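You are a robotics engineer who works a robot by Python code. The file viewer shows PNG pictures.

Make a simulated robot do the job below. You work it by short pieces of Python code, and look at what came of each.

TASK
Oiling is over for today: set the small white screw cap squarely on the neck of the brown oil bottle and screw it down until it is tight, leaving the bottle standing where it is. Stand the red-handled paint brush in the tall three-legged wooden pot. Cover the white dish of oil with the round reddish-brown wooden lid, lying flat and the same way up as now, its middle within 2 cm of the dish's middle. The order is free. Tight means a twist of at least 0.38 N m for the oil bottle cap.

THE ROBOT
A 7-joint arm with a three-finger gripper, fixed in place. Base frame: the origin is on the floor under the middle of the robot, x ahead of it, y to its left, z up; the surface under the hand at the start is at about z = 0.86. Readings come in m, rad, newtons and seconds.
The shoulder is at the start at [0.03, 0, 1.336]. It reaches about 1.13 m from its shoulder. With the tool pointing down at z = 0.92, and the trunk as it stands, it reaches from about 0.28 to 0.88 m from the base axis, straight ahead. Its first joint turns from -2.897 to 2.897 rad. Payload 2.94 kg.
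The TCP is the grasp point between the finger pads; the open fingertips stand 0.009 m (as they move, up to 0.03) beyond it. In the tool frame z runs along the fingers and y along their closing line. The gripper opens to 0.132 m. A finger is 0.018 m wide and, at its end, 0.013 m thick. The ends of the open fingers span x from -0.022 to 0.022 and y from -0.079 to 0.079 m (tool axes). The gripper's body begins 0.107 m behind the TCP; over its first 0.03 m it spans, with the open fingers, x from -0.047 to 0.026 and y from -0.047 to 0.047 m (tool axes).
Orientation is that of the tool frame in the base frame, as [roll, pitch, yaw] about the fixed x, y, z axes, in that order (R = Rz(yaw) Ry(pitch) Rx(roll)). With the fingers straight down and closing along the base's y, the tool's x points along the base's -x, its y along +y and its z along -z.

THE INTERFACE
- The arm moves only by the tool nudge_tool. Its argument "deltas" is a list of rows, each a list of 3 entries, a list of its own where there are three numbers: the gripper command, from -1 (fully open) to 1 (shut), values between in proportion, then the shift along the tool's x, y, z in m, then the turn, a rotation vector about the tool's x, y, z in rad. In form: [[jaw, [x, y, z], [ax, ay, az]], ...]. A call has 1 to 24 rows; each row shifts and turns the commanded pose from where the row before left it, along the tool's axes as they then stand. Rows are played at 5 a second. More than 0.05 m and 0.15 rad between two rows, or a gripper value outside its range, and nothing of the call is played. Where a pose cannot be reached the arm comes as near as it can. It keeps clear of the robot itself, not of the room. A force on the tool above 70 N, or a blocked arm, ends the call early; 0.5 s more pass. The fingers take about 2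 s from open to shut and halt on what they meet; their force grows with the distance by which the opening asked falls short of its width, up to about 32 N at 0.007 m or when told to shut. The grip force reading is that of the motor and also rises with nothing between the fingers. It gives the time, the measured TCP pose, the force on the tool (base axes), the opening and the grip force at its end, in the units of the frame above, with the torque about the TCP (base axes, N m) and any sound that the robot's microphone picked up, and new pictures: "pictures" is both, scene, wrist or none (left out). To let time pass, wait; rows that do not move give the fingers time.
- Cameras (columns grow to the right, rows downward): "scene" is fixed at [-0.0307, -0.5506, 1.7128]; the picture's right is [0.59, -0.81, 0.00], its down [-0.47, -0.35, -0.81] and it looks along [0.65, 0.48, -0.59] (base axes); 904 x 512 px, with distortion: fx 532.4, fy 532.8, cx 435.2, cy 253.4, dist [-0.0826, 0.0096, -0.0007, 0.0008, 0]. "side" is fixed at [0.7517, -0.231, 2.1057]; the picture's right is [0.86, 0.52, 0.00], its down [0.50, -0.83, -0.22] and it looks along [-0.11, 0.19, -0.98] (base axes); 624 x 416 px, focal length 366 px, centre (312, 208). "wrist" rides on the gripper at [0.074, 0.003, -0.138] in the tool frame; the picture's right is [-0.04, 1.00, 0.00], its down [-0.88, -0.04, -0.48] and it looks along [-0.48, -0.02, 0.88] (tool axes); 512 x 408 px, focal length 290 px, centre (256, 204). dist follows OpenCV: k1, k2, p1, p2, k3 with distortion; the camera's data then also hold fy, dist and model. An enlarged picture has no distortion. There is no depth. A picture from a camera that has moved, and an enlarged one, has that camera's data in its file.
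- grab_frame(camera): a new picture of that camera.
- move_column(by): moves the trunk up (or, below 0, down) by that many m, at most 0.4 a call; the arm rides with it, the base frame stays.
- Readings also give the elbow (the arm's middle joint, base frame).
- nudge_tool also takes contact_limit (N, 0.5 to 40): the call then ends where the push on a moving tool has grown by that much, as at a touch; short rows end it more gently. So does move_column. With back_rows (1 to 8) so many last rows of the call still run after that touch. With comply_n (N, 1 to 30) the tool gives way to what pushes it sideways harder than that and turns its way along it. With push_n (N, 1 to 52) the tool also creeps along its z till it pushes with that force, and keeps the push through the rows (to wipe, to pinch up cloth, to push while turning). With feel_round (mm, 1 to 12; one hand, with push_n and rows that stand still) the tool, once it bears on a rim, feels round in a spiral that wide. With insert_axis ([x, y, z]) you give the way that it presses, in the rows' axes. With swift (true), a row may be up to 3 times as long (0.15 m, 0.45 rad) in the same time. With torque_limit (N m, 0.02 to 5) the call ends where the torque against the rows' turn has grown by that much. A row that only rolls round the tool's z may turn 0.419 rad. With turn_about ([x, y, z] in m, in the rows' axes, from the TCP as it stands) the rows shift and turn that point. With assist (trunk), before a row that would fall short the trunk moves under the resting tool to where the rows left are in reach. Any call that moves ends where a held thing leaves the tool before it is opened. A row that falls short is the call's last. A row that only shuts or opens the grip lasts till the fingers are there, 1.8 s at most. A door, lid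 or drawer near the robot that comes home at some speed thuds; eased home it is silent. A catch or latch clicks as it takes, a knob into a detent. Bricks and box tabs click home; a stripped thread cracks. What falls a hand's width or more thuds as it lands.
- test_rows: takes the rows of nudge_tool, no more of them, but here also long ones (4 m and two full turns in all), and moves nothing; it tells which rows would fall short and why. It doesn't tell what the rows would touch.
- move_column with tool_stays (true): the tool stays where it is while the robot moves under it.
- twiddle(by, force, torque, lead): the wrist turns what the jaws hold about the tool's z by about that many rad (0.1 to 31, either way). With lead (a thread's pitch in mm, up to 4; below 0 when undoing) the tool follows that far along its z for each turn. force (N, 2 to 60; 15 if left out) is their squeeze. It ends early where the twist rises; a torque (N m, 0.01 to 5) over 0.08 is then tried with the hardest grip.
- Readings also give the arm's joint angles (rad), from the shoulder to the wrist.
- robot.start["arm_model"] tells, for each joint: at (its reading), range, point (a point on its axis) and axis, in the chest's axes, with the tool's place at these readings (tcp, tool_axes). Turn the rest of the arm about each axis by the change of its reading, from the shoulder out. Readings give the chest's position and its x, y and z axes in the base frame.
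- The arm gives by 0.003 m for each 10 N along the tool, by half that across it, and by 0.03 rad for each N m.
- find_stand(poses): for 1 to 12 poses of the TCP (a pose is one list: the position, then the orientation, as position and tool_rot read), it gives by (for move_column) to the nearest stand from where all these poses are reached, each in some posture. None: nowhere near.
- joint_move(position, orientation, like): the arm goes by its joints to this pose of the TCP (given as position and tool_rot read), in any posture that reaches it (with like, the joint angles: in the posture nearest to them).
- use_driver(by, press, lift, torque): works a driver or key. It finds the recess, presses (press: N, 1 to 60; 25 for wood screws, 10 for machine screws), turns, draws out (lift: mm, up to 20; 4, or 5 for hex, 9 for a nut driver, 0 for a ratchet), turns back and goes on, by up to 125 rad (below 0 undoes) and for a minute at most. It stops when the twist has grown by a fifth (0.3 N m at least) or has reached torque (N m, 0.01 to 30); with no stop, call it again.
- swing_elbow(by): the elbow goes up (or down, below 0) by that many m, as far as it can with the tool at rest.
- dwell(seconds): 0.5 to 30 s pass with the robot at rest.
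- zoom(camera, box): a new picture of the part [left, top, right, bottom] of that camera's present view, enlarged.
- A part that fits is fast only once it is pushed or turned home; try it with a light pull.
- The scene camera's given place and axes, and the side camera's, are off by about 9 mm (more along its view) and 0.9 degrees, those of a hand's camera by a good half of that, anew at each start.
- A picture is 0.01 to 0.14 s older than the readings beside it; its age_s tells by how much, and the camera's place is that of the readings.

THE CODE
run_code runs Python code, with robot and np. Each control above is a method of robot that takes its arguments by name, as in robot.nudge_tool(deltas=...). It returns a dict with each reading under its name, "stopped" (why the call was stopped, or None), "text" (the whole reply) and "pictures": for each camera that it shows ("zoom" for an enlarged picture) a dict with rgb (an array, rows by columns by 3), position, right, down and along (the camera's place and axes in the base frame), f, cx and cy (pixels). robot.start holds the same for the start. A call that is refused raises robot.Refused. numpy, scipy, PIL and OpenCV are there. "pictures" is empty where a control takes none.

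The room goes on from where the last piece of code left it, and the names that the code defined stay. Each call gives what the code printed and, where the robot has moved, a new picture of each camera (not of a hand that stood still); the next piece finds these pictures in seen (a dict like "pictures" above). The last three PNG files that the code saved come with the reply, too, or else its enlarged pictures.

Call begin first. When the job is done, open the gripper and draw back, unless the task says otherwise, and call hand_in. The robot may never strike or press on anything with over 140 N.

Request:
begin()

```text
The code runs in /workdir/runs/start0.
t: 0.0
position: [0.5178, 0.3026, 1.3537]
tool_rot: [-3.139, -0.001, 3.141]
wrist_force: [-0.9, -0.3, 0.0]
wrist_torque: [0.0, 0.0, -0.01]
width: 0.1319
grasp_force: 0.0
joint angles: [-0.557, 0.112, 0.379, 1.454, 0.0, 1.196, 0.557]
elbow: [0.1719, 0.0873, 1.7365]
trunk travel left (down, up): [-0.4, 0.14]
chest position: [0.0047, 0.0041, 1.3352]
chest axes: [[1.0, -0.0002, -0.0038], [0.0002, 1.0, -0.003], [0.0038, 0.003, 1.0]]
at 0 s; pictures: scene, wrist, side
```

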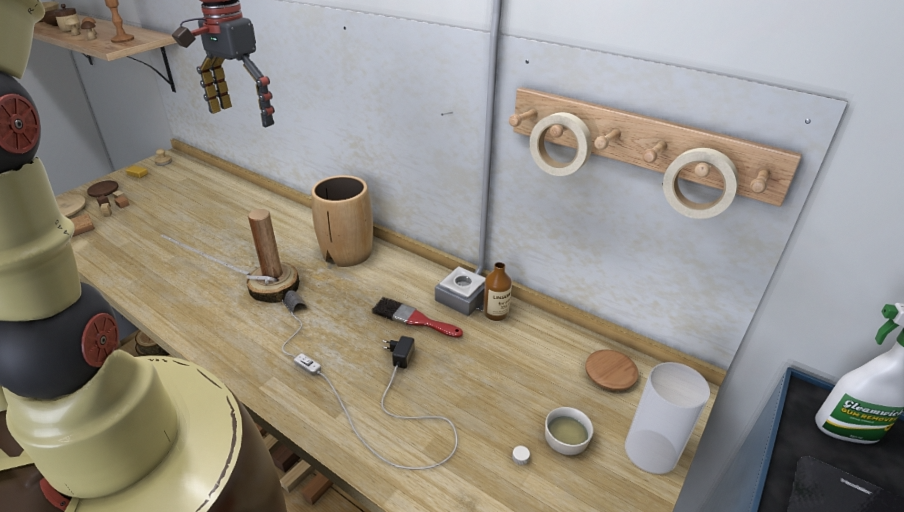

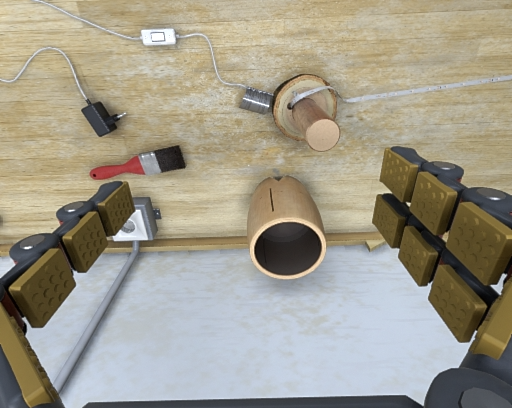

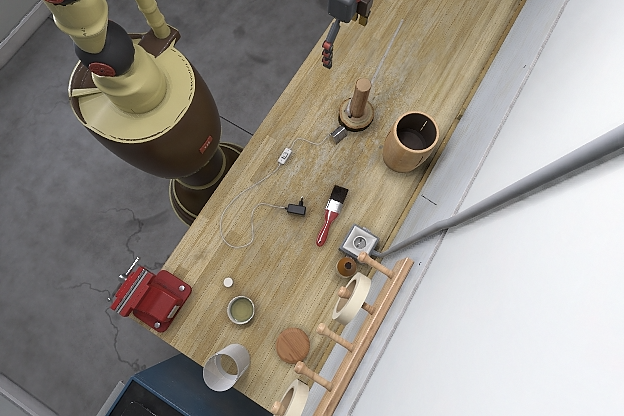

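```python
import json, cv2
from PIL import Image
s=robot.start
for k,v in s.items():
    if k!='pictures': print(k, v)
for k,p in s['pictures'].items():
    print(k,{a:(b if a!='rgb' else b.shape) for a,b in p.items()})
z1=robot.zoom(camera='scene',box=[420,240,560,340])
z2=robot.zoom(camera='scene',box=[490,330,730,490])
z3=robot.zoom(camera='scene',box=[290,160,480,360])
for i,z in enumerate([z1,z2,z3]):
    print({a:(b if a!='rgb' else b.shape) for a,b in z['pictures']['zoom'].items()})
```

```text
stopped None
text t: 0.0
position: [0.5178, 0.3026, 1.3537]
tool_rot: [-3.139, -0.001, 3.141]
wrist_force: [-0.9, -0.3, 0.0]
wrist_torque: [0.0, 0.0, -0.01]
width: 0.1319
grasp_force: 0.0
joint angles: [-0.557, 0.112, 0.379, 1.454, 0.0, 1.196, 0.557]
elbow: [0.1719, 0.0873, 1.7365]
trunk travel left (down, up): [-0.4, 0.14]
chest position: [0.0047, 0.0041, 1.3352]
chest axes: [[1.0, -0.0002, -0.0038], [0.0002, 1.0, -0.003], [0.0038, 0.003, 1.0]]
t 0.0
position [0.5178, 0.3026, 1.3537]
tool_rot [-3.139, -0.001, 3.141]
wrist_force [-0.9, -0.3, 0.0]
wrist_torque [0.0, 0.0, -0.01]
width 0.1319
grasp_force 0.0
joint angles [-0.557, 0.112, 0.379, 1.454, 0.0, 1.196, 0.557]
elbow [0.1719, 0.0873, 1.7365]
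trunk travel left (down, up) [-0.4, 0.14]
chest position [0.0047, 0.0041, 1.3352]
chest axes [[1.0, -0.0002, -0.0038], [0.0002, 1.0, -0.003], [0.0038, 0.003, 1.0]]
arm_model {'at': [-0.55606, 0.11135, 0.37839, 1.45316, 0.00017, 1.19503, 0.55606], 'range': [[-2.86234, 2.86234], [-1.46608, 2.05949], [-0.45379, 1.65806], [0.03491, 2.56563], [-2.86234, 2.86234], [-2.00713, 2.00713], [-3.00197, 3.00197]], 'point': [[0.0256, -0.0035, -0.1768], [0.0249, -0.004, 0.0012], [0.0452, 0.0085, 0.2235], [0.165, 0.0828, 0.4019], [0.2824, 0.1558, 0.3933], [0.5049, 0.2941, 0.2924], [0.5053, 0.2945, 0.2224]], 'axis': [[0.0038, 0.003, -1.0], [-0.5278, 0.8493, 0.0005], [-0.5278, 0.8493, 0.0005], [-0.5278, 0.8493, 0.0005], [0.7926, 0.4928, -0.3592], [-0.5278, 0.8494, 0.0007], [0.0067, 0.0049, -1.0]], 'slides': [False, False, False, False, False, False, False], 'tcp': [0.5067, 0.2954, 0.0245], 'tool_axes': [[-1.0, 0.0001, -0.0067], [0.0001, 1.0, 0.0049], [0.0067, 0.0049, -1.0]]}
scene {'position': array([-0.0307, -0.5506,  1.7128]), 'right': array([ 0.5915, -0.8063,  0.    ]), 'down': array([-0.4735, -0.3473, -0.8094]), 'along': array([ 0.6526,  0.4788, -0.5872]), 'f': 532.4, 'cx': 435.2, 'cy': 253.4, 'fy': 532.8, 'dist': array([-0.0826,  0.0096, -0.0007,  0.0008,  0.    ]), 'model': 'radial', 'age_s': 0.115, 'rgb': (512, 904, 3)}
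wrist {'position': array([0.4445, 0.3064, 1.4909]), 'right': array([ 0.0447,  0.999 , -0.0021]), 'down': array([ 0.879 , -0.0383,  0.4753]), 'along': array([ 0.4747, -0.0231, -0.8798]), 'f': 289.5, 'cx': 256.0, 'cy': 204.0, 'age_s': 0.036, 'rgb': (408, 512, 3)}
side {'position': array([ 0.7517, -0.231 ,  2.1057]), 'right': array([0.8561, 0.5168, 0.    ]), 'down': array([ 0.504 , -0.8348, -0.2215]), 'along': array([-0.1145,  0.1896, -0.9752]), 'f': 366.1, 'cx': 312.0, 'cy': 208.0, 'age_s': 0.07, 'rgb': (416, 624, 3)}
{'position': array([-0.0307, -0.5506,  1.7128]), 'right': array([ 0.5915, -0.8063,  0.    ]), 'down': array([-0.4735, -0.3473, -0.8094]), 'along': array([ 0.6526,  0.4788, -0.5872]), 'f': 2715.1, 'cx': 170.5, 'cy': 68.3, 'age_s': 0.115, 'rgb': (513, 904, 3)}
{'position': array([-0.0307, -0.5506,  1.7128]), 'right': array([ 0.5915, -0.8063,  0.    ]), 'down': array([-0.4735, -0.3473, -0.8094]), 'along': array([ 0.6526,  0.4788, -0.5872]), 'f': 1603.7, 'cx': -94.0, 'cy': -231.2, 'age_s': 0.115, 'rgb': (513, 904, 3)}
{'position': array([-0.0307, -0.5506,  1.7128]), 'right': array([ 0.5915, -0.8063,  0.    ]), 'down': array([-0.4735, -0.3473, -0.8094]), 'along': array([ 0.6526,  0.4788, -0.5872]), 'f': 1353.3, 'cx': 581.2, 'cy': 239.0, 'age_s': 0.115, 'rgb': (513, 904, 3)}
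at 0 s; pictures: 002_zoom.png, 003_zoom.png, 004_zoom.png
```

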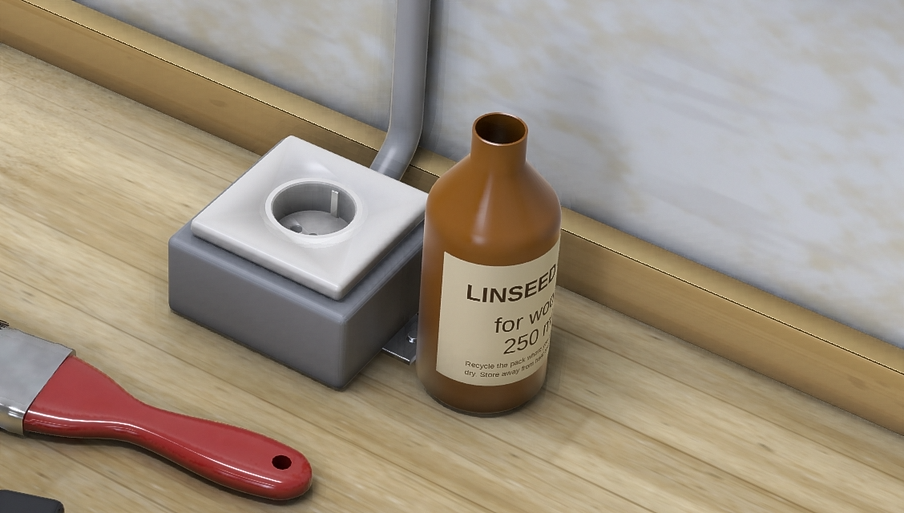

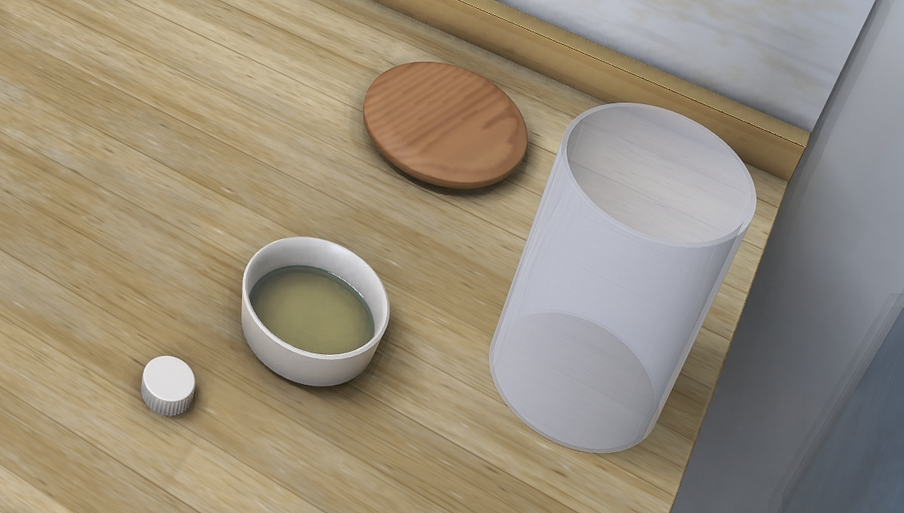

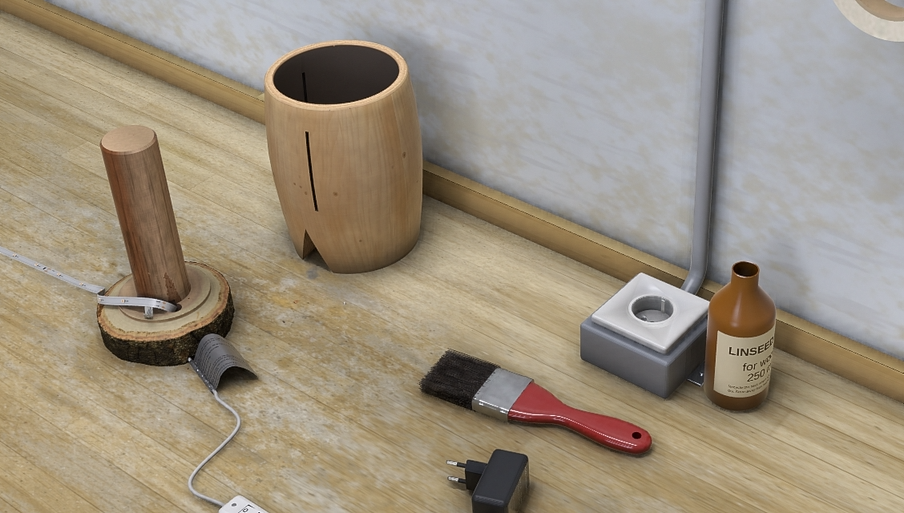

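```python
from scipy.spatial.transform import Rotation as Rot
np.set_printoptions(precision=4,suppress=True,linewidth=150)
def ray(p,u,v):
    fy=p.get('fy',p['f'])
    if 'dist' in p and p['dist'] is not None:
        K=np.array([[p['f'],0,p['cx']],[0,fy,p['cy']],[0,0,1]])
        x,y=cv2.undistortPoints(np.array([[[u,v]]],float),K,np.array(p['dist']))[0,0]
    else:
        x=(u-p['cx'])/p['f'];y=(v-p['cy'])/fy
    d=x*np.array(p['right'])+y*np.array(p['down'])+np.array(p['along'])
    return np.array(p['position'],float),d/np.linalg.norm(d)
def onz(p,u,v,z):
    o,d=ray(p,u,v); return o+d*(z-o[2])/d[2]
def proj(p,X):
    X=np.array(X,float)-p['position']
    x=X@p['right']/(X@p['along']);y=X@p['down']/(X@p['along'])
    fy=p.get('fy',p['f'])
    if 'dist' in p and p['dist'] is not None:
        k1,k2,p1,p2,k3=p['dist'];r2=x*x+y*y
        s=1+k1*r2+k2*r2**2+k3*r2**3
        x,y=x*s+2*p1*x*y+p2*(r2+2*x*x),y*s+p1*(r2+2*y*y)+2*p2*x*y
    return np.array([p['cx']+p['f']*x,p['cy']+fy*y])
def tri(obs):
    A=np.zeros((3,3));b=np.zeros(3);rs=[]
    for p,u,v in obs:
        o,d=ray(p,u,v);M=np.eye(3)-np.outer(d,d);A+=M;b+=M@o;rs.append((o,M))
    X=np.linalg.solve(A,b)
    return X,[round(float(np.linalg.norm(M@(X-o))),4) for o,M in rs]
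P0=robot.start['pictures'];sc,sd,wr=P0['scene'],P0['side'],P0['wrist']
print('cap',tri([(sc,521.5,453),(sd,228,282.5)]))
print('dish',tri([(sc,569,427),(sd,241,310)]))
print('lid',tri([(sc,612,369),(sd,293,345)]))
print('bottle top',tri([(sc,500,265.5),(sd,348,267)]))
print('pot top',tri([(sc,340,188),(sd,416.5,131),(wr,288,248)]))
print('brush hole',tri([(sc,457,332),(sd,319.5,242),(wr,96,173)]))
print('socket',tri([(sc,463,281),(sd,360,242)]))
print('lamp top',tri([(sc,259,214),(sd,363,85),(wr,323,135)]))
print('jar top',tri([(sc,679,385),(sd,221,374)]))
print('peg R1',tri([(sc,514,121),(sd,363,257)]))
for nm,(u,v) in dict(wallbase1=(400,243),wallbase2=(560,308),wallbase3=(700,366)).items(): print(nm,onz(sc,u,v,0.88))
a=robot.zoom(camera='side',box=[290,200,440,350])
b=robot.zoom(camera='side',box=[190,260,350,410])
```

```text
cap (array([ 0.501 , -0.3503,  0.8776]), [0.0003, 0.0003])
dish (array([ 0.5882, -0.3986,  0.8947]), [0.0003, 0.0003])
lid (array([ 0.7865, -0.406 ,  0.8756]), [0.0011, 0.0011])
bottle top (array([ 0.8068, -0.1145,  1.0026]), [0.001, 0.001])
pot top (array([0.7797, 0.3488, 1.0547]), [0.0047, 0.0011, 0.0038])
brush hole (array([ 0.6886, -0.079 ,  0.8679]), [0.0049, 0.0009, 0.0054])
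socket (array([ 0.8057, -0.0172,  0.9138]), [0.0016, 0.0016])
lamp top (array([0.5634, 0.3949, 1.0698]), [0.0038, 0.0025, 0.0042])
jar top (array([ 0.6537, -0.5415,  1.0449]), [0.0025, 0.0025])
peg R1 (array([ 0.8068, -0.1163,  1.3376]), [0.0001, 0.0001])
wallbase1 [0.8769 0.2349 0.88  ]
wallbase2 [ 0.8922 -0.2363  0.88  ]
wallbase3 [ 0.8989 -0.5584  0.88  ]
at 0 s; pictures: 005_zoom.png, 006_zoom.png
```

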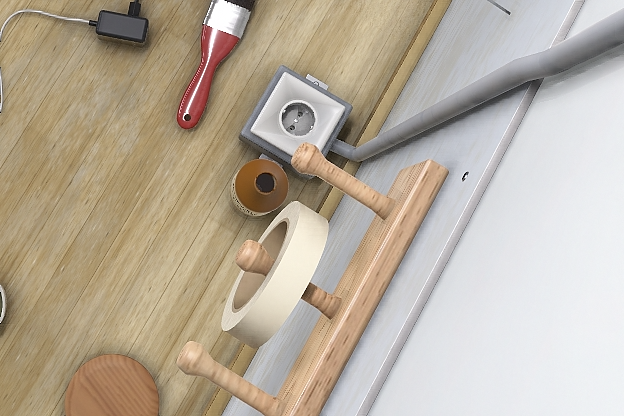

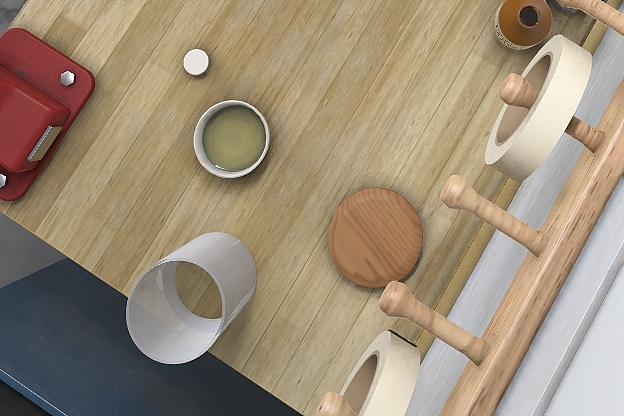

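```python
c=robot.zoom(camera='scene',box=[490,60,820,240])
d=robot.zoom(camera='side',box=[250,240,430,416])
e=robot.zoom(camera='scene',box=[130,0,330,140])
for z in (c,d,e): print({a:(b if a!='rgb' else b.shape) for a,b in z['pictures']['zoom'].items()})
```

```text
{'position': array([-0.0307, -0.5506,  1.7128]), 'right': array([ 0.5915, -0.8063,  0.    ]), 'down': array([-0.4735, -0.3473, -0.8094]), 'along': array([ 0.6526,  0.4788, -0.5872]), 'f': 1369.9, 'cx': -141.1, 'cy': 536.0, 'age_s': 0.115, 'rgb': (513, 904, 3)}
{'position': array([ 0.7517, -0.231 ,  2.1057]), 'right': array([0.8561, 0.5168, 0.    ]), 'down': array([ 0.504 , -0.8348, -0.2215]), 'along': array([-0.1145,  0.1896, -0.9752]), 'f': 865.4, 'cx': 245.8, 'cy': -75.6, 'age_s': 0.07, 'rgb': (416, 624, 3)}
{'position': array([-0.0307, -0.5506,  1.7128]), 'right': array([ 0.5915, -0.8063,  0.    ]), 'down': array([-0.4735, -0.3473, -0.8094]), 'along': array([ 0.6526,  0.4788, -0.5872]), 'f': 1804.1, 'cx': 1174.5, 'cy': 899.4, 'age_s': 0.115, 'rgb': (513, 904, 3)}
at 0 s; pictures: 007_zoom.png, 008_zoom.png, 009_zoom.png
```

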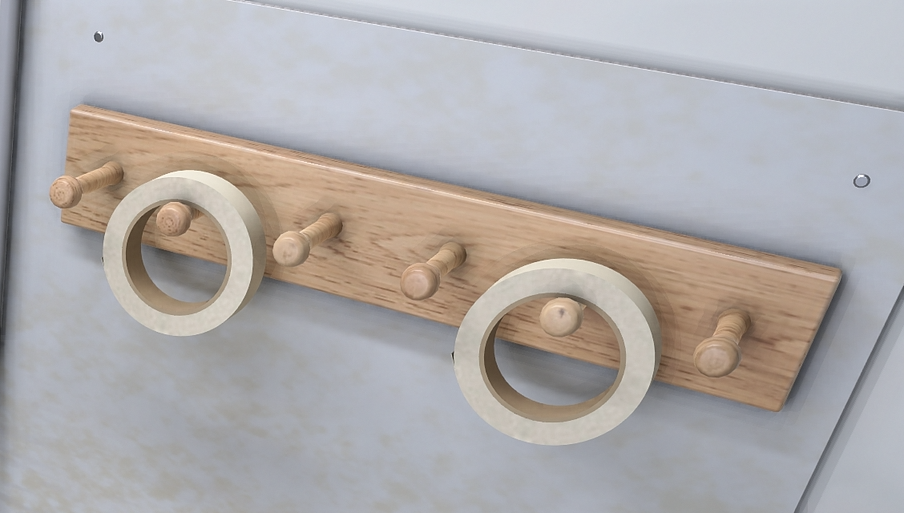

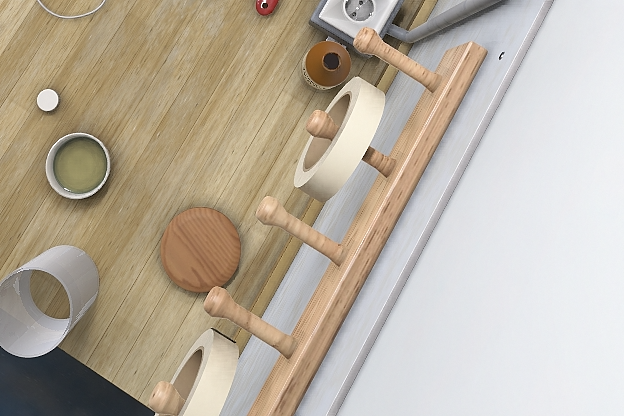

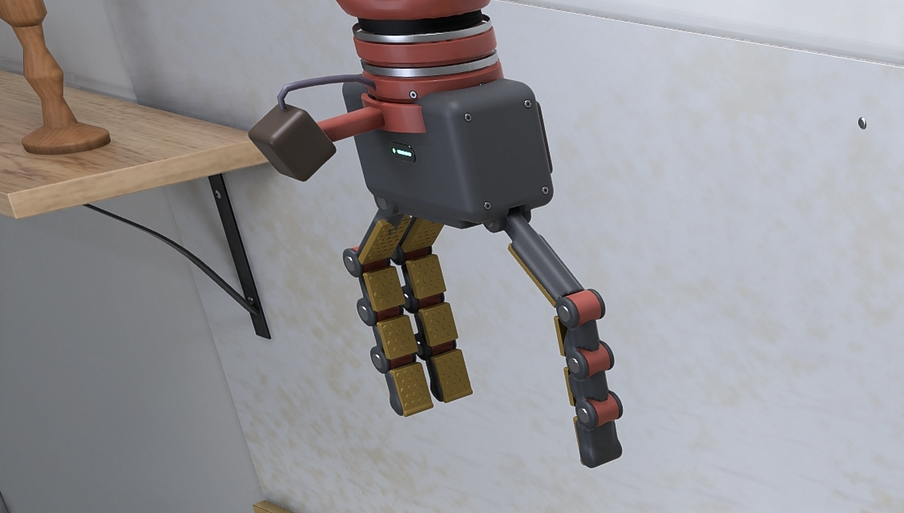

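```python
cz=c['pictures']['zoom'];dz=d['pictures']['zoom']
for nm,a_,b_ in [('p1',(66,191),(366,41)),('p2',(174,218),(320,124)),('p3',(291,248),(268,210)),('p4',(420,281),(218,301)),('p5',(561,317),(164,396))]:
    print(nm,tri([(cz,*a_),(dz,*b_)]))
print('p1 base',tri([(cz,116,172),(dz,435,82)]))
def onx(p,u,v,x):
    o,d=ray(p,u,v); return o+d*(x-o[0])/d[0]
for uv in [(178,336),(104,255),(254,262),(178,178),(553,445),(455,355),(653,360)]: print(uv,onx(cz,*uv,0.825))

last=robot.start
def Rm(rpy): return Rot.from_euler('xyz',rpy).as_matrix()
def rpy(R): return Rot.from_matrix(R).as_euler('xyz')
def cur(): return np.array(last['position'],float),Rm(last['tool_rot'])
def down(yaw=0.0):
    # yaw 0: tool x = -X, y = +Y, z = -Z ; yaw about base +z
    return Rot.from_euler('z',yaw).as_matrix()@np.diag([-1.,1.,-1.])
JAW=-1.0
def mkrows(p0,R0,p1,R1,jaw,step=0.04,rstep=0.12,nmin=1):
    p1=np.array(p1,float)
    rv=Rot.from_matrix(R0.T@R1).as_rotvec()
    n=max(nmin,int(np.ceil(np.linalg.norm(p1-p0)/step)),int(np.ceil(np.linalg.norm(rv)/rstep)))
    rows=[];R=R0.copy()
    for i in range(n):
        rows.append([float(jaw),[float(x) for x in R.T@(p1-p0)/n],[float(x) for x in rv/n]])
        R=R@Rot.from_rotvec(rv/n).as_matrix()
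    return rows
def show(r):
    print('t',r['t'],'pos',r['position'],'rot',r['tool_rot'],'F',r['wrist_force'],'T',r['wrist_torque'],'w',r['width'],'g',r['grasp_force'],'stop',r['stopped'])
KN=('t:','position:','tool_rot:','wrist_force:','wrist_torque:','width:','grasp_force:','joint angles:','elbow:','trunk travel','chest ')
def extra(r):
    for l in r['text'].split('\n'):
        if not l.startswith(KN): print('   |',l)
def nud(rows,quiet=False,**kw):
    global last
    last=robot.nudge_tool(deltas=rows,**kw)
    if not quiet: show(last);extra(last)
    return last
def goto(p,R=None,jaw=None,step=0.04,rstep=0.12,nmin=1,quiet=False,**kw):
    global JAW
    if jaw is not None: JAW=jaw
    p0,R0=cur()
    if R is None: R=R0
    rows=mkrows(p0,R0,p,R,JAW,step,rstep,nmin)
    for i in range(0,len(rows),24):
        r=nud(rows[i:i+24],quiet=quiet,**kw)
        if r['stopped']: break
    return r
def test(p,R):
    p0,R0=cur()
    rows=mkrows(p0,R0,p,R,JAW,0.1,0.3)
    print(robot.test_rows(deltas=rows)['text'])
test([0.6,0.1,1.15],down(0))
for P in ([0.807,-0.1145,1.01],[0.787,-0.406,0.87],[0.588,-0.4,0.9],[0.5,-0.35,0.87]):
    print(P,robot.find_stand(poses=[P+list(map(float,rpy(down(0))))])['text'])
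```

```text
p1 (array([ 0.807 , -0.1179,  1.3399]), [0.0004, 0.0004])
p2 (array([ 0.808 , -0.2008,  1.34  ]), [0.0007, 0.0007])
p3 (array([ 0.8058, -0.2847,  1.341 ]), [0.0008, 0.0008])
p4 (array([ 0.8072, -0.3679,  1.3404]), [0.001, 0.001])
p5 (array([ 0.8073, -0.4513,  1.3405]), [0.0009, 0.0009])
p1 base (array([ 0.878 , -0.1188,  1.3324]), [0.0027, 0.0027])
(178, 336) [ 0.825  -0.2104  1.2458]
(104, 255) [ 0.825  -0.1448  1.2916]
(254, 262) [ 0.825  -0.2563  1.3163]
(178, 178) [ 0.825  -0.1933  1.3611]
(553, 445) [ 0.825  -0.4694  1.2488]
(455, 355) [ 0.825  -0.3977  1.2902]
(653, 360) [ 0.825  -0.5052  1.3214]
every row is in reach
[0.807, -0.1145, 1.01] by: 0.0
[0.787, -0.406, 0.87] by: None
[0.588, -0.4, 0.9] by: -0.1
[0.5, -0.35, 0.87] by: 0.0
at 0 s; pictures: scene, wrist, side
```

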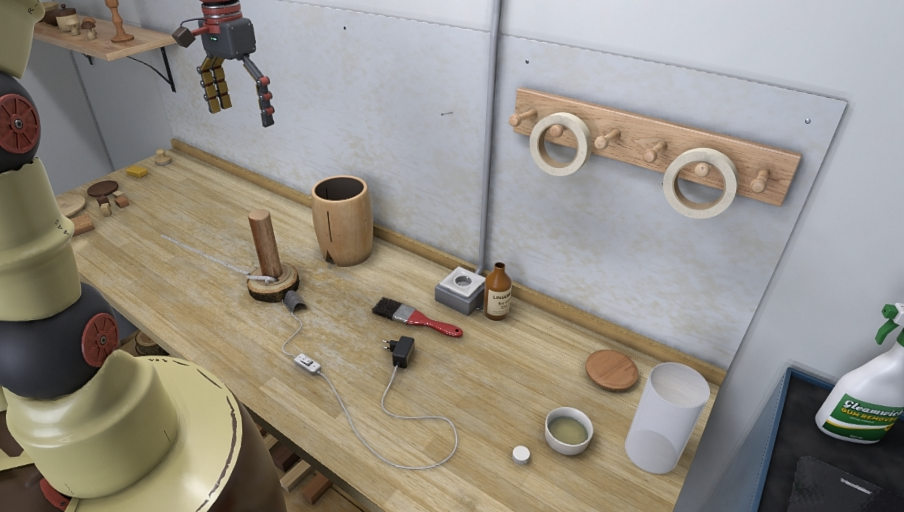

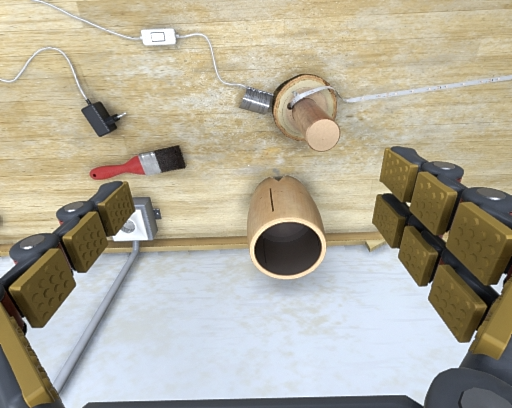

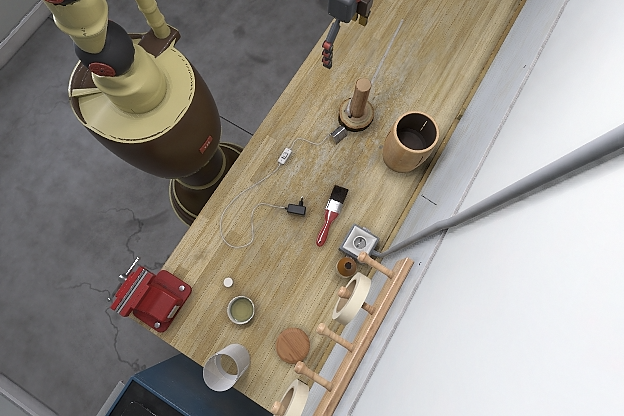

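```python
views=[]
def snap(cam='wrist'):
    r=robot.grab_frame(camera=cam);p=r['pictures'][cam]
    return p
def wsnap(tag=''):
    p=snap('wrist');p=dict(p);p['tcp']=cur();p['tag']=tag;views.append(p);return p
wr2=dict(wr);wr2['tcp']=cur();wr2['tag']='start';views.append(wr2)
goto([0.55,0.1,1.3],down(0))
wsnap()
goto([0.6,0.02,1.08],down(0))
wsnap()
print(last['text'])
```

```text
t 2.4 pos [0.5477, 0.0993, 1.3008] rot [-3.139, -0.001, 3.141] F [-1.0, -0.4, 0.2] T [-0.02, 0.01, -0.04] w 0.1319 g 0.0 stop None
   | joints allow a turn about the tool's z of: [2.793, -3.142]
t 4.2 pos [0.5997, 0.0208, 1.0783] rot [3.138, 0.0, -3.141] F [0.0, -0.7, -0.2] T [0.0, 0.0, 0.01] w 0.1319 g 0.1 stop None
   | joints allow a turn about the tool's z of: [2.967, -2.967]
t: 4.2
position: [0.5997, 0.0208, 1.0783]
tool_rot: [3.138, 0.0, -3.141]
wrist_force: [0.0, -0.7, -0.2]
wrist_torque: [0.0, 0.0, 0.01]
width: 0.1319
grasp_force: 0.1
joint angles: [-0.035, 0.309, 0.628, 1.531, 0.005, 0.668, 0.03]
elbow: [0.3036, 0.0088, 1.6472]
joints allow a turn about the tool's z of: [2.967, -2.967]
trunk travel left (down, up): [-0.4, 0.14]
chest position: [0.0086, 0.0006, 1.3348]
chest axes: [[1.0, 0.0, -0.0058], [0.0, 1.0, -0.0009], [0.0058, 0.0009, 1.0]]
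at 4 s; pictures: scene, wrist, side
```

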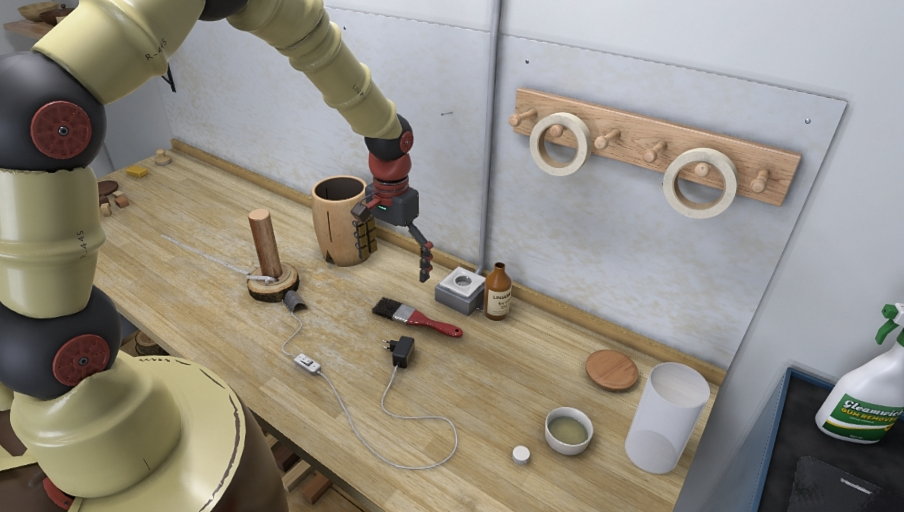

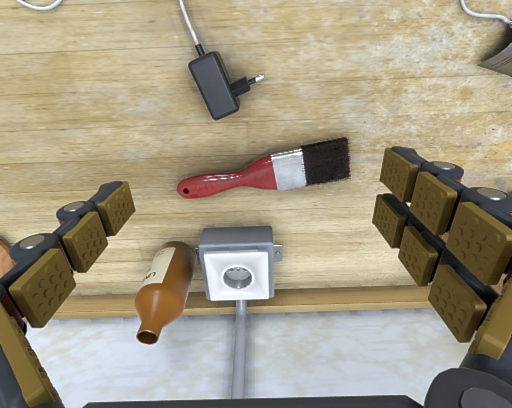

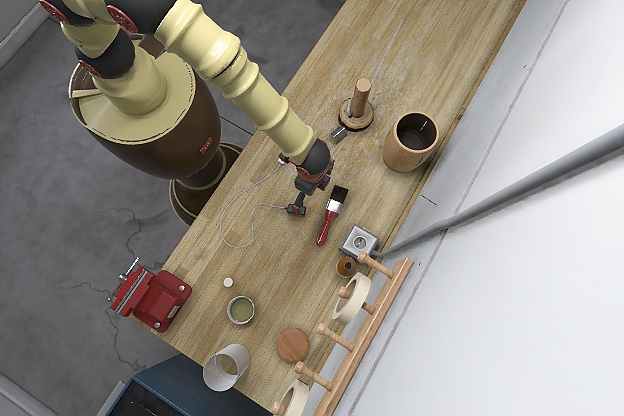

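```python
def save(img,name): Image.fromarray(np.ascontiguousarray(img)).save(name)
e=robot.zoom(camera='scene',box=[270,60,510,290]);ez=e['pictures']['zoom']
im=ez['rgb'].copy()
p,R=cur()
for h in (0,0.107,0.198,0.268):
    u=proj(ez,p-R[:,2]*h);cv2.circle(im,tuple(int(x) for x in u),3,(0,255,0),-1)
X=p-R[:,2]*0.268
rr=0.04*ez['f']/((X-ez['position'])@ez['along']);print(rr)
cv2.circle(im,tuple(int(x) for x in proj(ez,X)),int(rr),(0,255,0),1)
save(im,'a.png')
az=np.arctan2(-0.406,0.787)
def tilt(az,t,yaw):
    # fingers lean outward (towards azimuth az) by t from straight down
    ax=np.array([np.sin(az),-np.cos(az),0])
    return Rot.from_rotvec(ax*t).as_matrix()@down(yaw)
print(tilt(az,0.3,az))
for t in (0,0.1,0.2,0.3,0.5):
  for z in (0.875,0.95):
    print(t,z,robot.find_stand(poses=[[0.787,-0.406,z]+list(map(float,rpy(tilt(az,t,az))))])['text'])
for t in (0,0.1,0.2,0.3,0.5):
    print('dish',t,robot.find_stand(poses=[[0.588,-0.4,0.91]+list(map(float,rpy(tilt(az,t,az))))])['text'])
test([0.787,-0.406,0.875],down(az))
```

```text
51.91308951481965
[[-0.849   0.4585  0.2626]
 [ 0.438   0.8887 -0.1355]
 [-0.2955  0.     -0.9553]]
0 0.875 by: None
0 0.95 by: None
0.1 0.875 by: None
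0.1 0.95 by: None
0.2 0.875 by: -0.1
0.2 0.95 by: -0.1
0.3 0.875 by: -0.1
0.3 0.95 by: -0.1
0.5 0.875 by: -0.2
0.5 0.95 by: -0.1
dish 0 by: -0.1
dish 0.1 by: 0.0
dish 0.2 by: 0.0
dish 0.3 by: 0.0
dish 0.5 by: 0.0
would fall short: row 6 (row 6: the arm is stretched; short by 0.018 m and 0.017 rad; the last pose is in reach with the trunk moved by -0.1 m; with assist the robot looks for a place from which the rows are in reach)
at 4 s; pictures: scene, wrist, side, a.png
```

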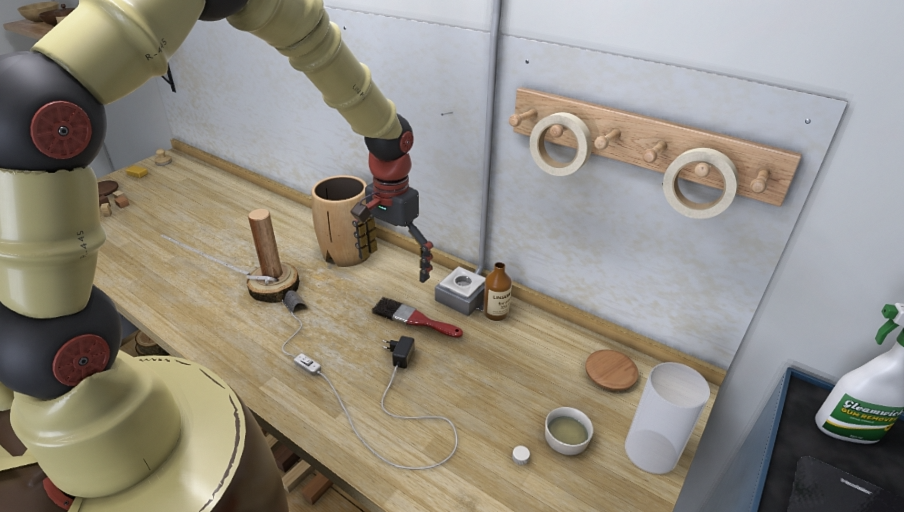

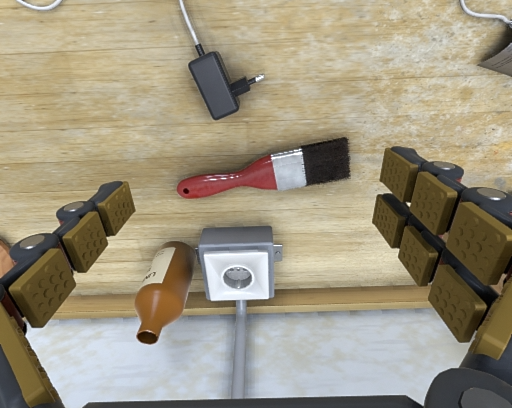

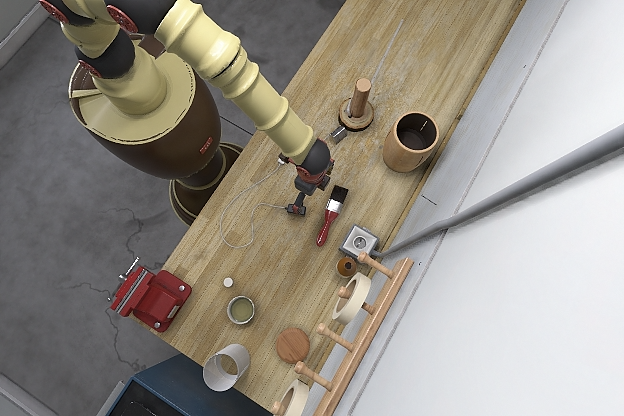

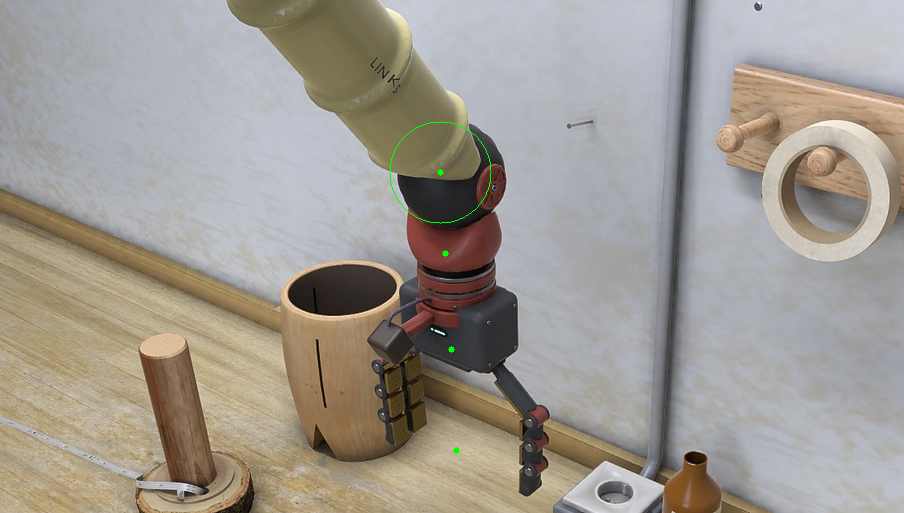

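```python
for P,R in [([0.62,-0.10,1.06],down(0)),([0.6,-0.1,1.06],down(0.7)),([0.6,-0.1,1.06],down(-0.7)),([0.55,-0.25,1.06],down(-0.5)),([0.5,-0.33,1.0],down(0)),([0.62,-0.33,1.08],down(-0.1))]:
    goto(P,R);wsnap()
ims=[v['rgb'] for v in views[-6:]]
save(np.vstack([np.hstack(ims[:3]),np.hstack(ims[3:])]),'a.png')
```

```text
t 6.1 pos [0.6217, -0.1014, 1.0604] rot [3.14, 0.002, -3.141] F [-0.5, 0.5, 0.1] T [0.02, 0.03, 0.01] w 0.1319 g 0.1 stop None
   | joints allow a turn about the tool's z of: [3.142, -2.793]
t 8.5 pos [0.5989, -0.0973, 1.0602] rot [3.138, -0.002, -2.443] F [-0.1, -0.6, 0.7] T [0.03, 0.0, 0.0] w 0.1319 g 0.1 stop None
   | joints allow a turn about the tool's z of: [3.84, -2.094]
t 11.9 pos [0.6001, -0.0997, 1.06] rot [-3.14, 0.0, 2.442] F [-0.5, 0.9, -0.4] T [0.03, -0.02, 0.03] w 0.1319 g 0.1 stop None
   | joints allow a turn about the tool's z of: [2.443, -3.491]
t 13.4 pos [0.5502, -0.2496, 1.0611] rot [3.137, 0.005, 2.642] F [0.9, -0.2, 0.8] T [-0.02, 0.02, 0.03] w 0.1319 g 0.0 stop None
   | joints allow a turn about the tool's z of: [2.967, -2.967]
t 15.8 pos [0.5009, -0.3305, 0.9997] rot [-3.137, 0.002, 3.14] F [0.8, -0.1, 1.0] T [-0.04, -0.01, 0.03] w 0.1319 g 0.1 stop None
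   | joints allow a turn about the tool's z of: [3.491, -2.269]
t 17.2 pos [0.6214, -0.33, 1.0811] rot [3.138, -0.004, 3.041] F [0.1, -1.9, 0.2] T [0.05, -0.03, 0.01] w 0.1319 g 0.1 stop None
   | joints allow a turn about the tool's z of: [3.316, -2.443]
at 17 s; pictures: scene, wrist, side, a.png
```

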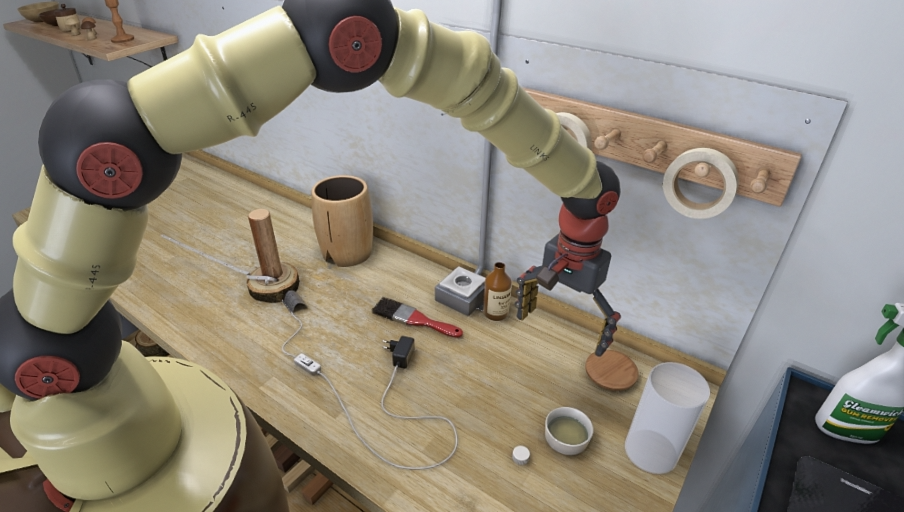

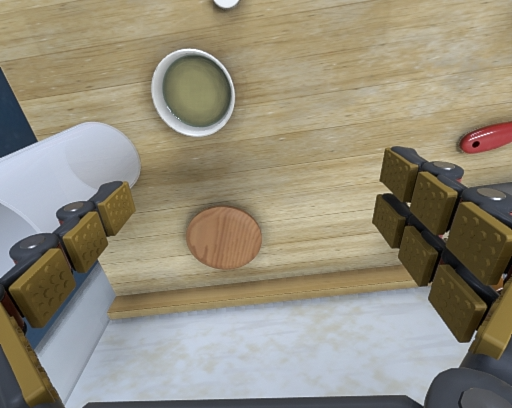

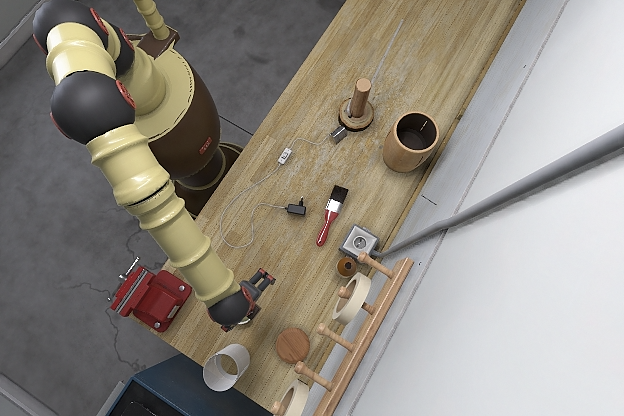

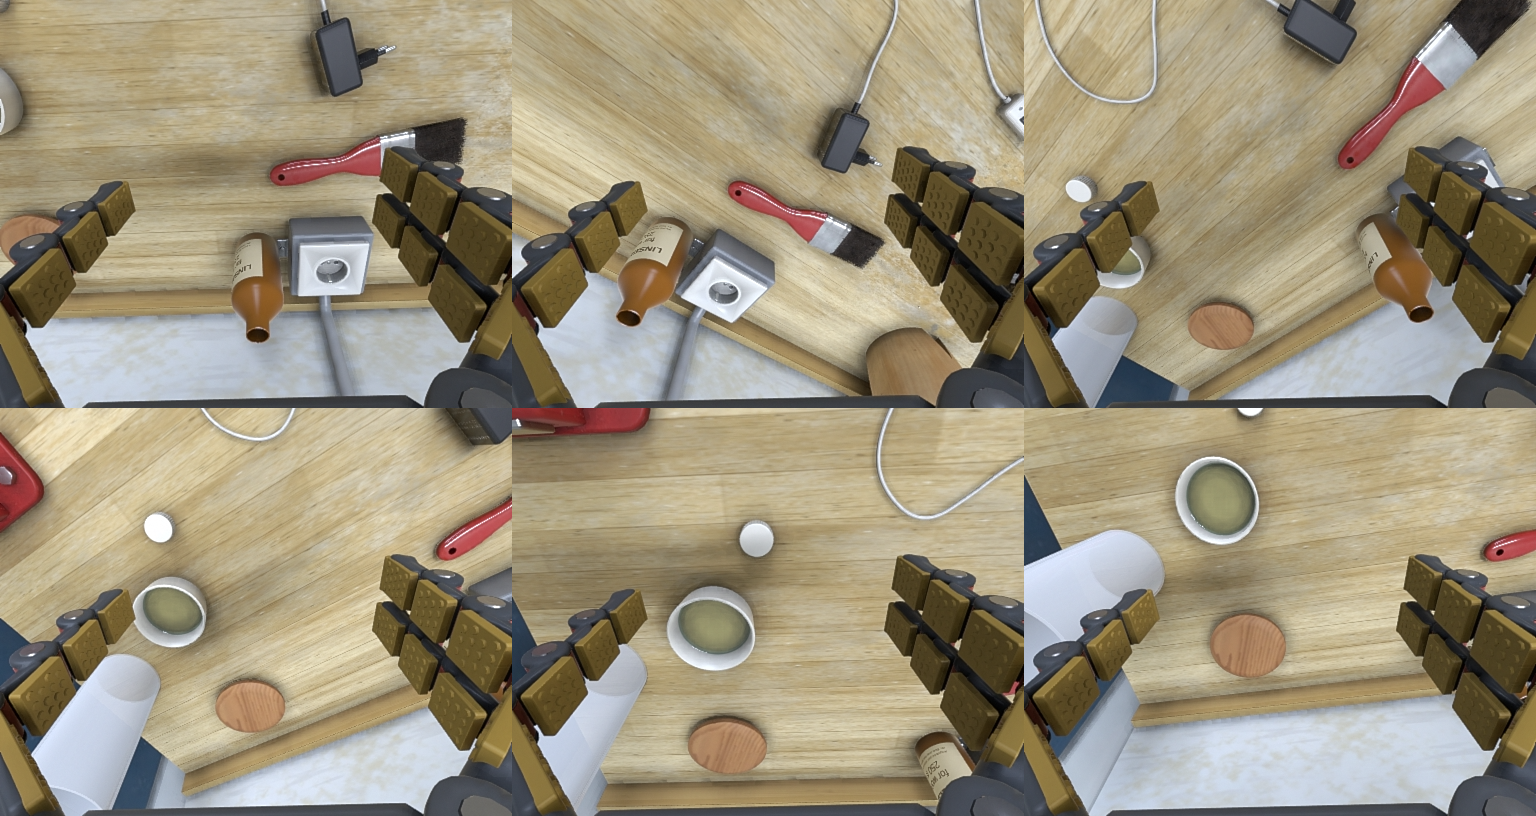

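```python
from scipy.optimize import least_squares
for v in views:
    p,R=v['tcp'];print(R.T@(v['position']-p),R.T@v['right'],R.T@v['along'],v['age_s'])
def camR(v): return np.stack([v['right'],v['down'],v['along']],1)
def rect(v,z,x0,y0,res,W,H,mask=None):
    xs=x0+np.arange(H)*res; ys=y0+np.arange(W)*res
    X=np.stack(list(np.meshgrid(xs,ys,indexing='ij'))+[np.full((H,W),z)],-1)-v['position']
    C=X@camR(v)
    x=C[...,0]/C[...,2];y=C[...,1]/C[...,2]
    bad=C[...,2]<0.01
    if 'dist' in v:
        k1,k2,p1,p2,k3=v['dist'];r2=x*x+y*y;s=1+k1*r2+k2*r2**2
        x,y=x*s+2*p1*x*y+p2*(r2+2*x*x),y*s+p1*(r2+2*y*y)+2*p2*x*y
    u=(v['cx']+v['f']*x).astype(np.float32);w=(v['cy']+v.get('fy',v['f'])*y).astype(np.float32)
    u[bad]=-10
    im=cv2.remap(v['rgb'],u,w,cv2.INTER_CUBIC)
    m=np.full(v['rgb'].shape[:2],255,np.uint8) if mask is None else mask
    return im,cv2.remap(m,u,w,cv2.INTER_NEAREST)
fm=np.full((408,512),255,np.uint8)
cv2.fillPoly(fm,[np.array([[0,235],[100,175],[140,175],[140,220],[50,340],[75,395],[420,390],[440,350],[365,230],[375,140],[420,140],[512,185],[512,408],[0,408]])],0)
x0,y0,res=0.35,-0.62,0.001
RI=[]
for v in views:
    im,m=rect(v,0.86,x0,y0,res,1200,520,fm)
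    hsv=cv2.cvtColor(cv2.GaussianBlur(im,(0,0),1.5),cv2.COLOR_RGB2HSV)
    wood=((hsv[...,0]>=16)&(hsv[...,0]<=32)&(hsv[...,1]>25)&(hsv[...,2]>90)&(m>0))
    g=cv2.cvtColor(im,cv2.COLOR_RGB2GRAY).astype(np.float32)
    g=cv2.GaussianBlur(g,(0,0),1.0)-cv2.GaussianBlur(g,(0,0),5)
    RI.append((g,wood,im))
M=[]
hw=22;sr=14
for i in range(len(views)):
  for j in range(i+1,len(views)):
    gi,mi,_=RI[i];gj,mj,_=RI[j];n=0
    for r in range(hw+sr,520-hw-sr,24):
      for c_ in range(hw+sr,1200-hw-sr,24):
        if mi[r-hw-4:r+hw+5,c_-hw-4:c_+hw+5].mean()<0.995 or mj[r-hw-6:r+hw+7,c_-hw-6:c_+hw+7].mean()<0.995: continue
        T=gi[r-hw:r+hw+1,c_-hw:c_+hw+1];S=gj[r-hw-sr:r+hw+sr+1,c_-hw-sr:c_+hw+sr+1]
        cc=cv2.matchTemplate(S,T,cv2.TM_CCOEFF_NORMED);a_,b_=np.unravel_index(cc.argmax(),cc.shape)
        if cc.max()<0.7 or min(a_,b_)==0 or max(a_,b_)==2*sr: continue
        da=0.5*(cc[a_-1,b_]-cc[a_+1,b_])/(cc[a_-1,b_]-2*cc[a_,b_]+cc[a_+1,b_]);db=0.5*(cc[a_,b_-1]-cc[a_,b_+1])/(cc[a_,b_-1]-2*cc[a_,b_]+cc[a_,b_+1])
        Xi=[x0+r*res,y0+c_*res,0.86];Xj=[x0+(r+a_+da-sr)*res,y0+(c_+b_+db-sr)*res,0.86]
        M.append((i,j,*proj(views[i],Xi),*proj(views[j],Xj)));n+=1
    if n: print(i,j,n,end='; ')
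M=np.array(M);print(len(M))
def corr(v,q):
    # q: position offset and rotation in the camera's own axes
    Rc=camR(v);w=dict(v);w['position']=v['position']+Rc@q[:3]
    Rn=Rc@Rot.from_rotvec(q[3:6]).as_matrix();w['right'],w['down'],w['along']=Rn.T
    return w
def onz_v(v,uv,z):
    d=np.c_[(uv[:,0]-v['cx'])/v['f'],(uv[:,1]-v['cy'])/v['f'],np.ones(len(uv))]@camR(v).T
    return v['position']+d*((z-v['position'][2])/d[:,2])[:,None]
def resid(q):
    vs=[corr(v,q) for v in views];out=[]
    A=np.zeros((len(M),3));B=A.copy()
    for k,v in enumerate(vs):
        s=M[:,0]==k;A[s]=onz_v(v,M[s,2:4],q[6])
        s=M[:,1]==k;B[s]=onz_v(v,M[s,4:6],q[6])
    return np.r_[((A-B)[:,:2]*1000).ravel(),q[:3]/0.005,q[3:6]/0.01]
q0=np.r_[np.zeros(6),0.86]
print('before',np.median(abs(resid(q0))))
sol=least_squares(resid,q0,loss='soft_l1',f_scale=0.5,x_scale=0.001);print(sol.x,np.median(abs(sol.fun)))
```

```text
[ 0.0734  0.0034 -0.1371] [-0.0441  0.999  -0.0005] [-0.4756 -0.0205  0.8794] 0.036
[ 0.0736  0.0027 -0.1385] [-0.0429  0.999  -0.0019] [-0.4749 -0.0186  0.8799] 0.046
[ 0.0731  0.0034 -0.1397] [-0.0429  0.9991  0.0003] [-0.4719 -0.0205  0.8814] 0.041
[ 0.0737  0.0047 -0.1382] [-0.0445  0.999  -0.0003] [-0.4735 -0.0209  0.8805] 0.039
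[ 0.0715  0.0021 -0.1393] [-0.0433  0.999   0.0016] [-0.4729 -0.022   0.8808] 0.036
[ 0.073   0.0029 -0.1389] [-0.0441  0.999   0.0028] [-0.4759 -0.0234  0.8792] 0.032
[ 0.0731  0.0039 -0.1394] [-0.0429  0.999  -0.0009] [-0.476  -0.0196  0.8792] 0.047
[ 0.0731  0.0026 -0.1387] [-0.0441  0.9991 -0.0006] [-0.4744 -0.0204  0.8802] 0.044
[ 0.0731  0.0025 -0.1377] [-0.0432  0.999   0.0009] [-0.4762 -0.0214  0.879 ] 0.025
0 1 136; 0 2 63; 0 3 44; 0 4 81; 0 5 52; 0 6 37; 0 7 10; 0 8 31; 1 2 77; 1 3 77; 1 4 89; 1 5 85; 1 6 79; 1 7 41; 1 8 57; 2 3 44; 2 4 42; 2 5 48; 2 6 35; 2 7 6; 2 8 27; 3 4 46; 3 5 82; 3 6 63; 3 7 40; 3 8 54; 4 5 74; 4 6 50; 4 7 26; 4 8 47; 5 6 106; 5 7 72; 5 8 83; 6 7 93; 6 8 91; 7 8 68; 2156
before 2.818117730799541
[ 0.0024  0.0545 -0.0906 -0.0016  0.0048 -0.0036  0.9709] 0.7176208824378125
at 17 s; pictures: none, as the robot has not moved
```

```python
def wsnap(tag=''):
    global last
    r=robot.grab_frame(camera='wrist');p=dict(r['pictures']['wrist'])
    if 'position' in r: last=r
    p['tcp']=cur();p['tag']=tag;views.append(p);return p
print(robot.grab_frame(camera='wrist')['text'])
def settle(t=0.5):
    global last
    last=robot.dwell(seconds=t);return last
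for P,R in [([0.62,-0.25,1.02],tilt(-0.4,0.45,-0.4)),([0.66,-0.12,1.03],tilt(0,0.4,0)),([0.62,-0.1,1.05],tilt(1.57,0.4,0)),([0.62,-0.1,1.05],tilt(-1.57,0.4,0)),([0.62,-0.12,1.15],tilt(0,0.9,0)),([0.62,-0.05,1.25],tilt(-0.3,1.1,-0.3))]:
    goto(P,R);settle();wsnap()
ims=[v['rgb'] for v in views[-6:]]
save(np.vstack([np.hstack(ims[:3]),np.hstack(ims[3:])]),'a.png')
```

```text
taken
t 19.4 pos [0.6166, -0.2525, 1.0188] rot [-3.139, 0.446, 2.742] F [0.2, -0.4, -0.1] T [0.01, 0.01, 0.01] w 0.1319 g 0.0 stop None
   | joints allow a turn about the tool's z of: [5.76, -5.76]
t 21.2 pos [0.6596, -0.1195, 1.0306] rot [-3.135, 0.404, -3.141] F [-0.8, 0.2, 0.2] T [0.03, -0.04, -0.02] w 0.1319 g 0.1 stop None
   | joints allow a turn about the tool's z of: [4.538, -2.618]
t 23.9 pos [0.6219, -0.0997, 1.0481] rot [2.746, 0.001, -3.138] F [-0.9, 0.1, -0.7] T [0.01, 0.02, 0.01] w 0.1319 g 0.0 stop None
   | joints allow a turn about the tool's z of: [3.665, -2.443]
t 26.9 pos [0.6194, -0.0999, 1.0509] rot [-2.746, -0.002, 3.138] F [0.5, -1.4, -0.5] T [0.01, 0.01, -0.03] w 0.1319 g 0.1 stop None
   | joints allow a turn about the tool's z of: [2.618, -3.491]
t 29.7 pos [0.6184, -0.1176, 1.1498] rot [-3.137, 0.903, -3.132] F [0.2, 0.3, 0.8] T [0.04, -0.02, 0.0] w 0.1319 g 0.1 stop None
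   | joints allow a turn about the tool's z of: [2.793, -3.84]
t 31.7 pos [0.6208, -0.0502, 1.2495] rot [3.14, 1.1, 2.839] F [-0.2, 0.4, 0.6] T [-0.01, 0.02, -0.03] w 0.1319 g 0.1 stop None
   | joints allow a turn about the tool's z of: [3.84, -2.793]
at 32 s; pictures: scene, wrist, side, a.png
```

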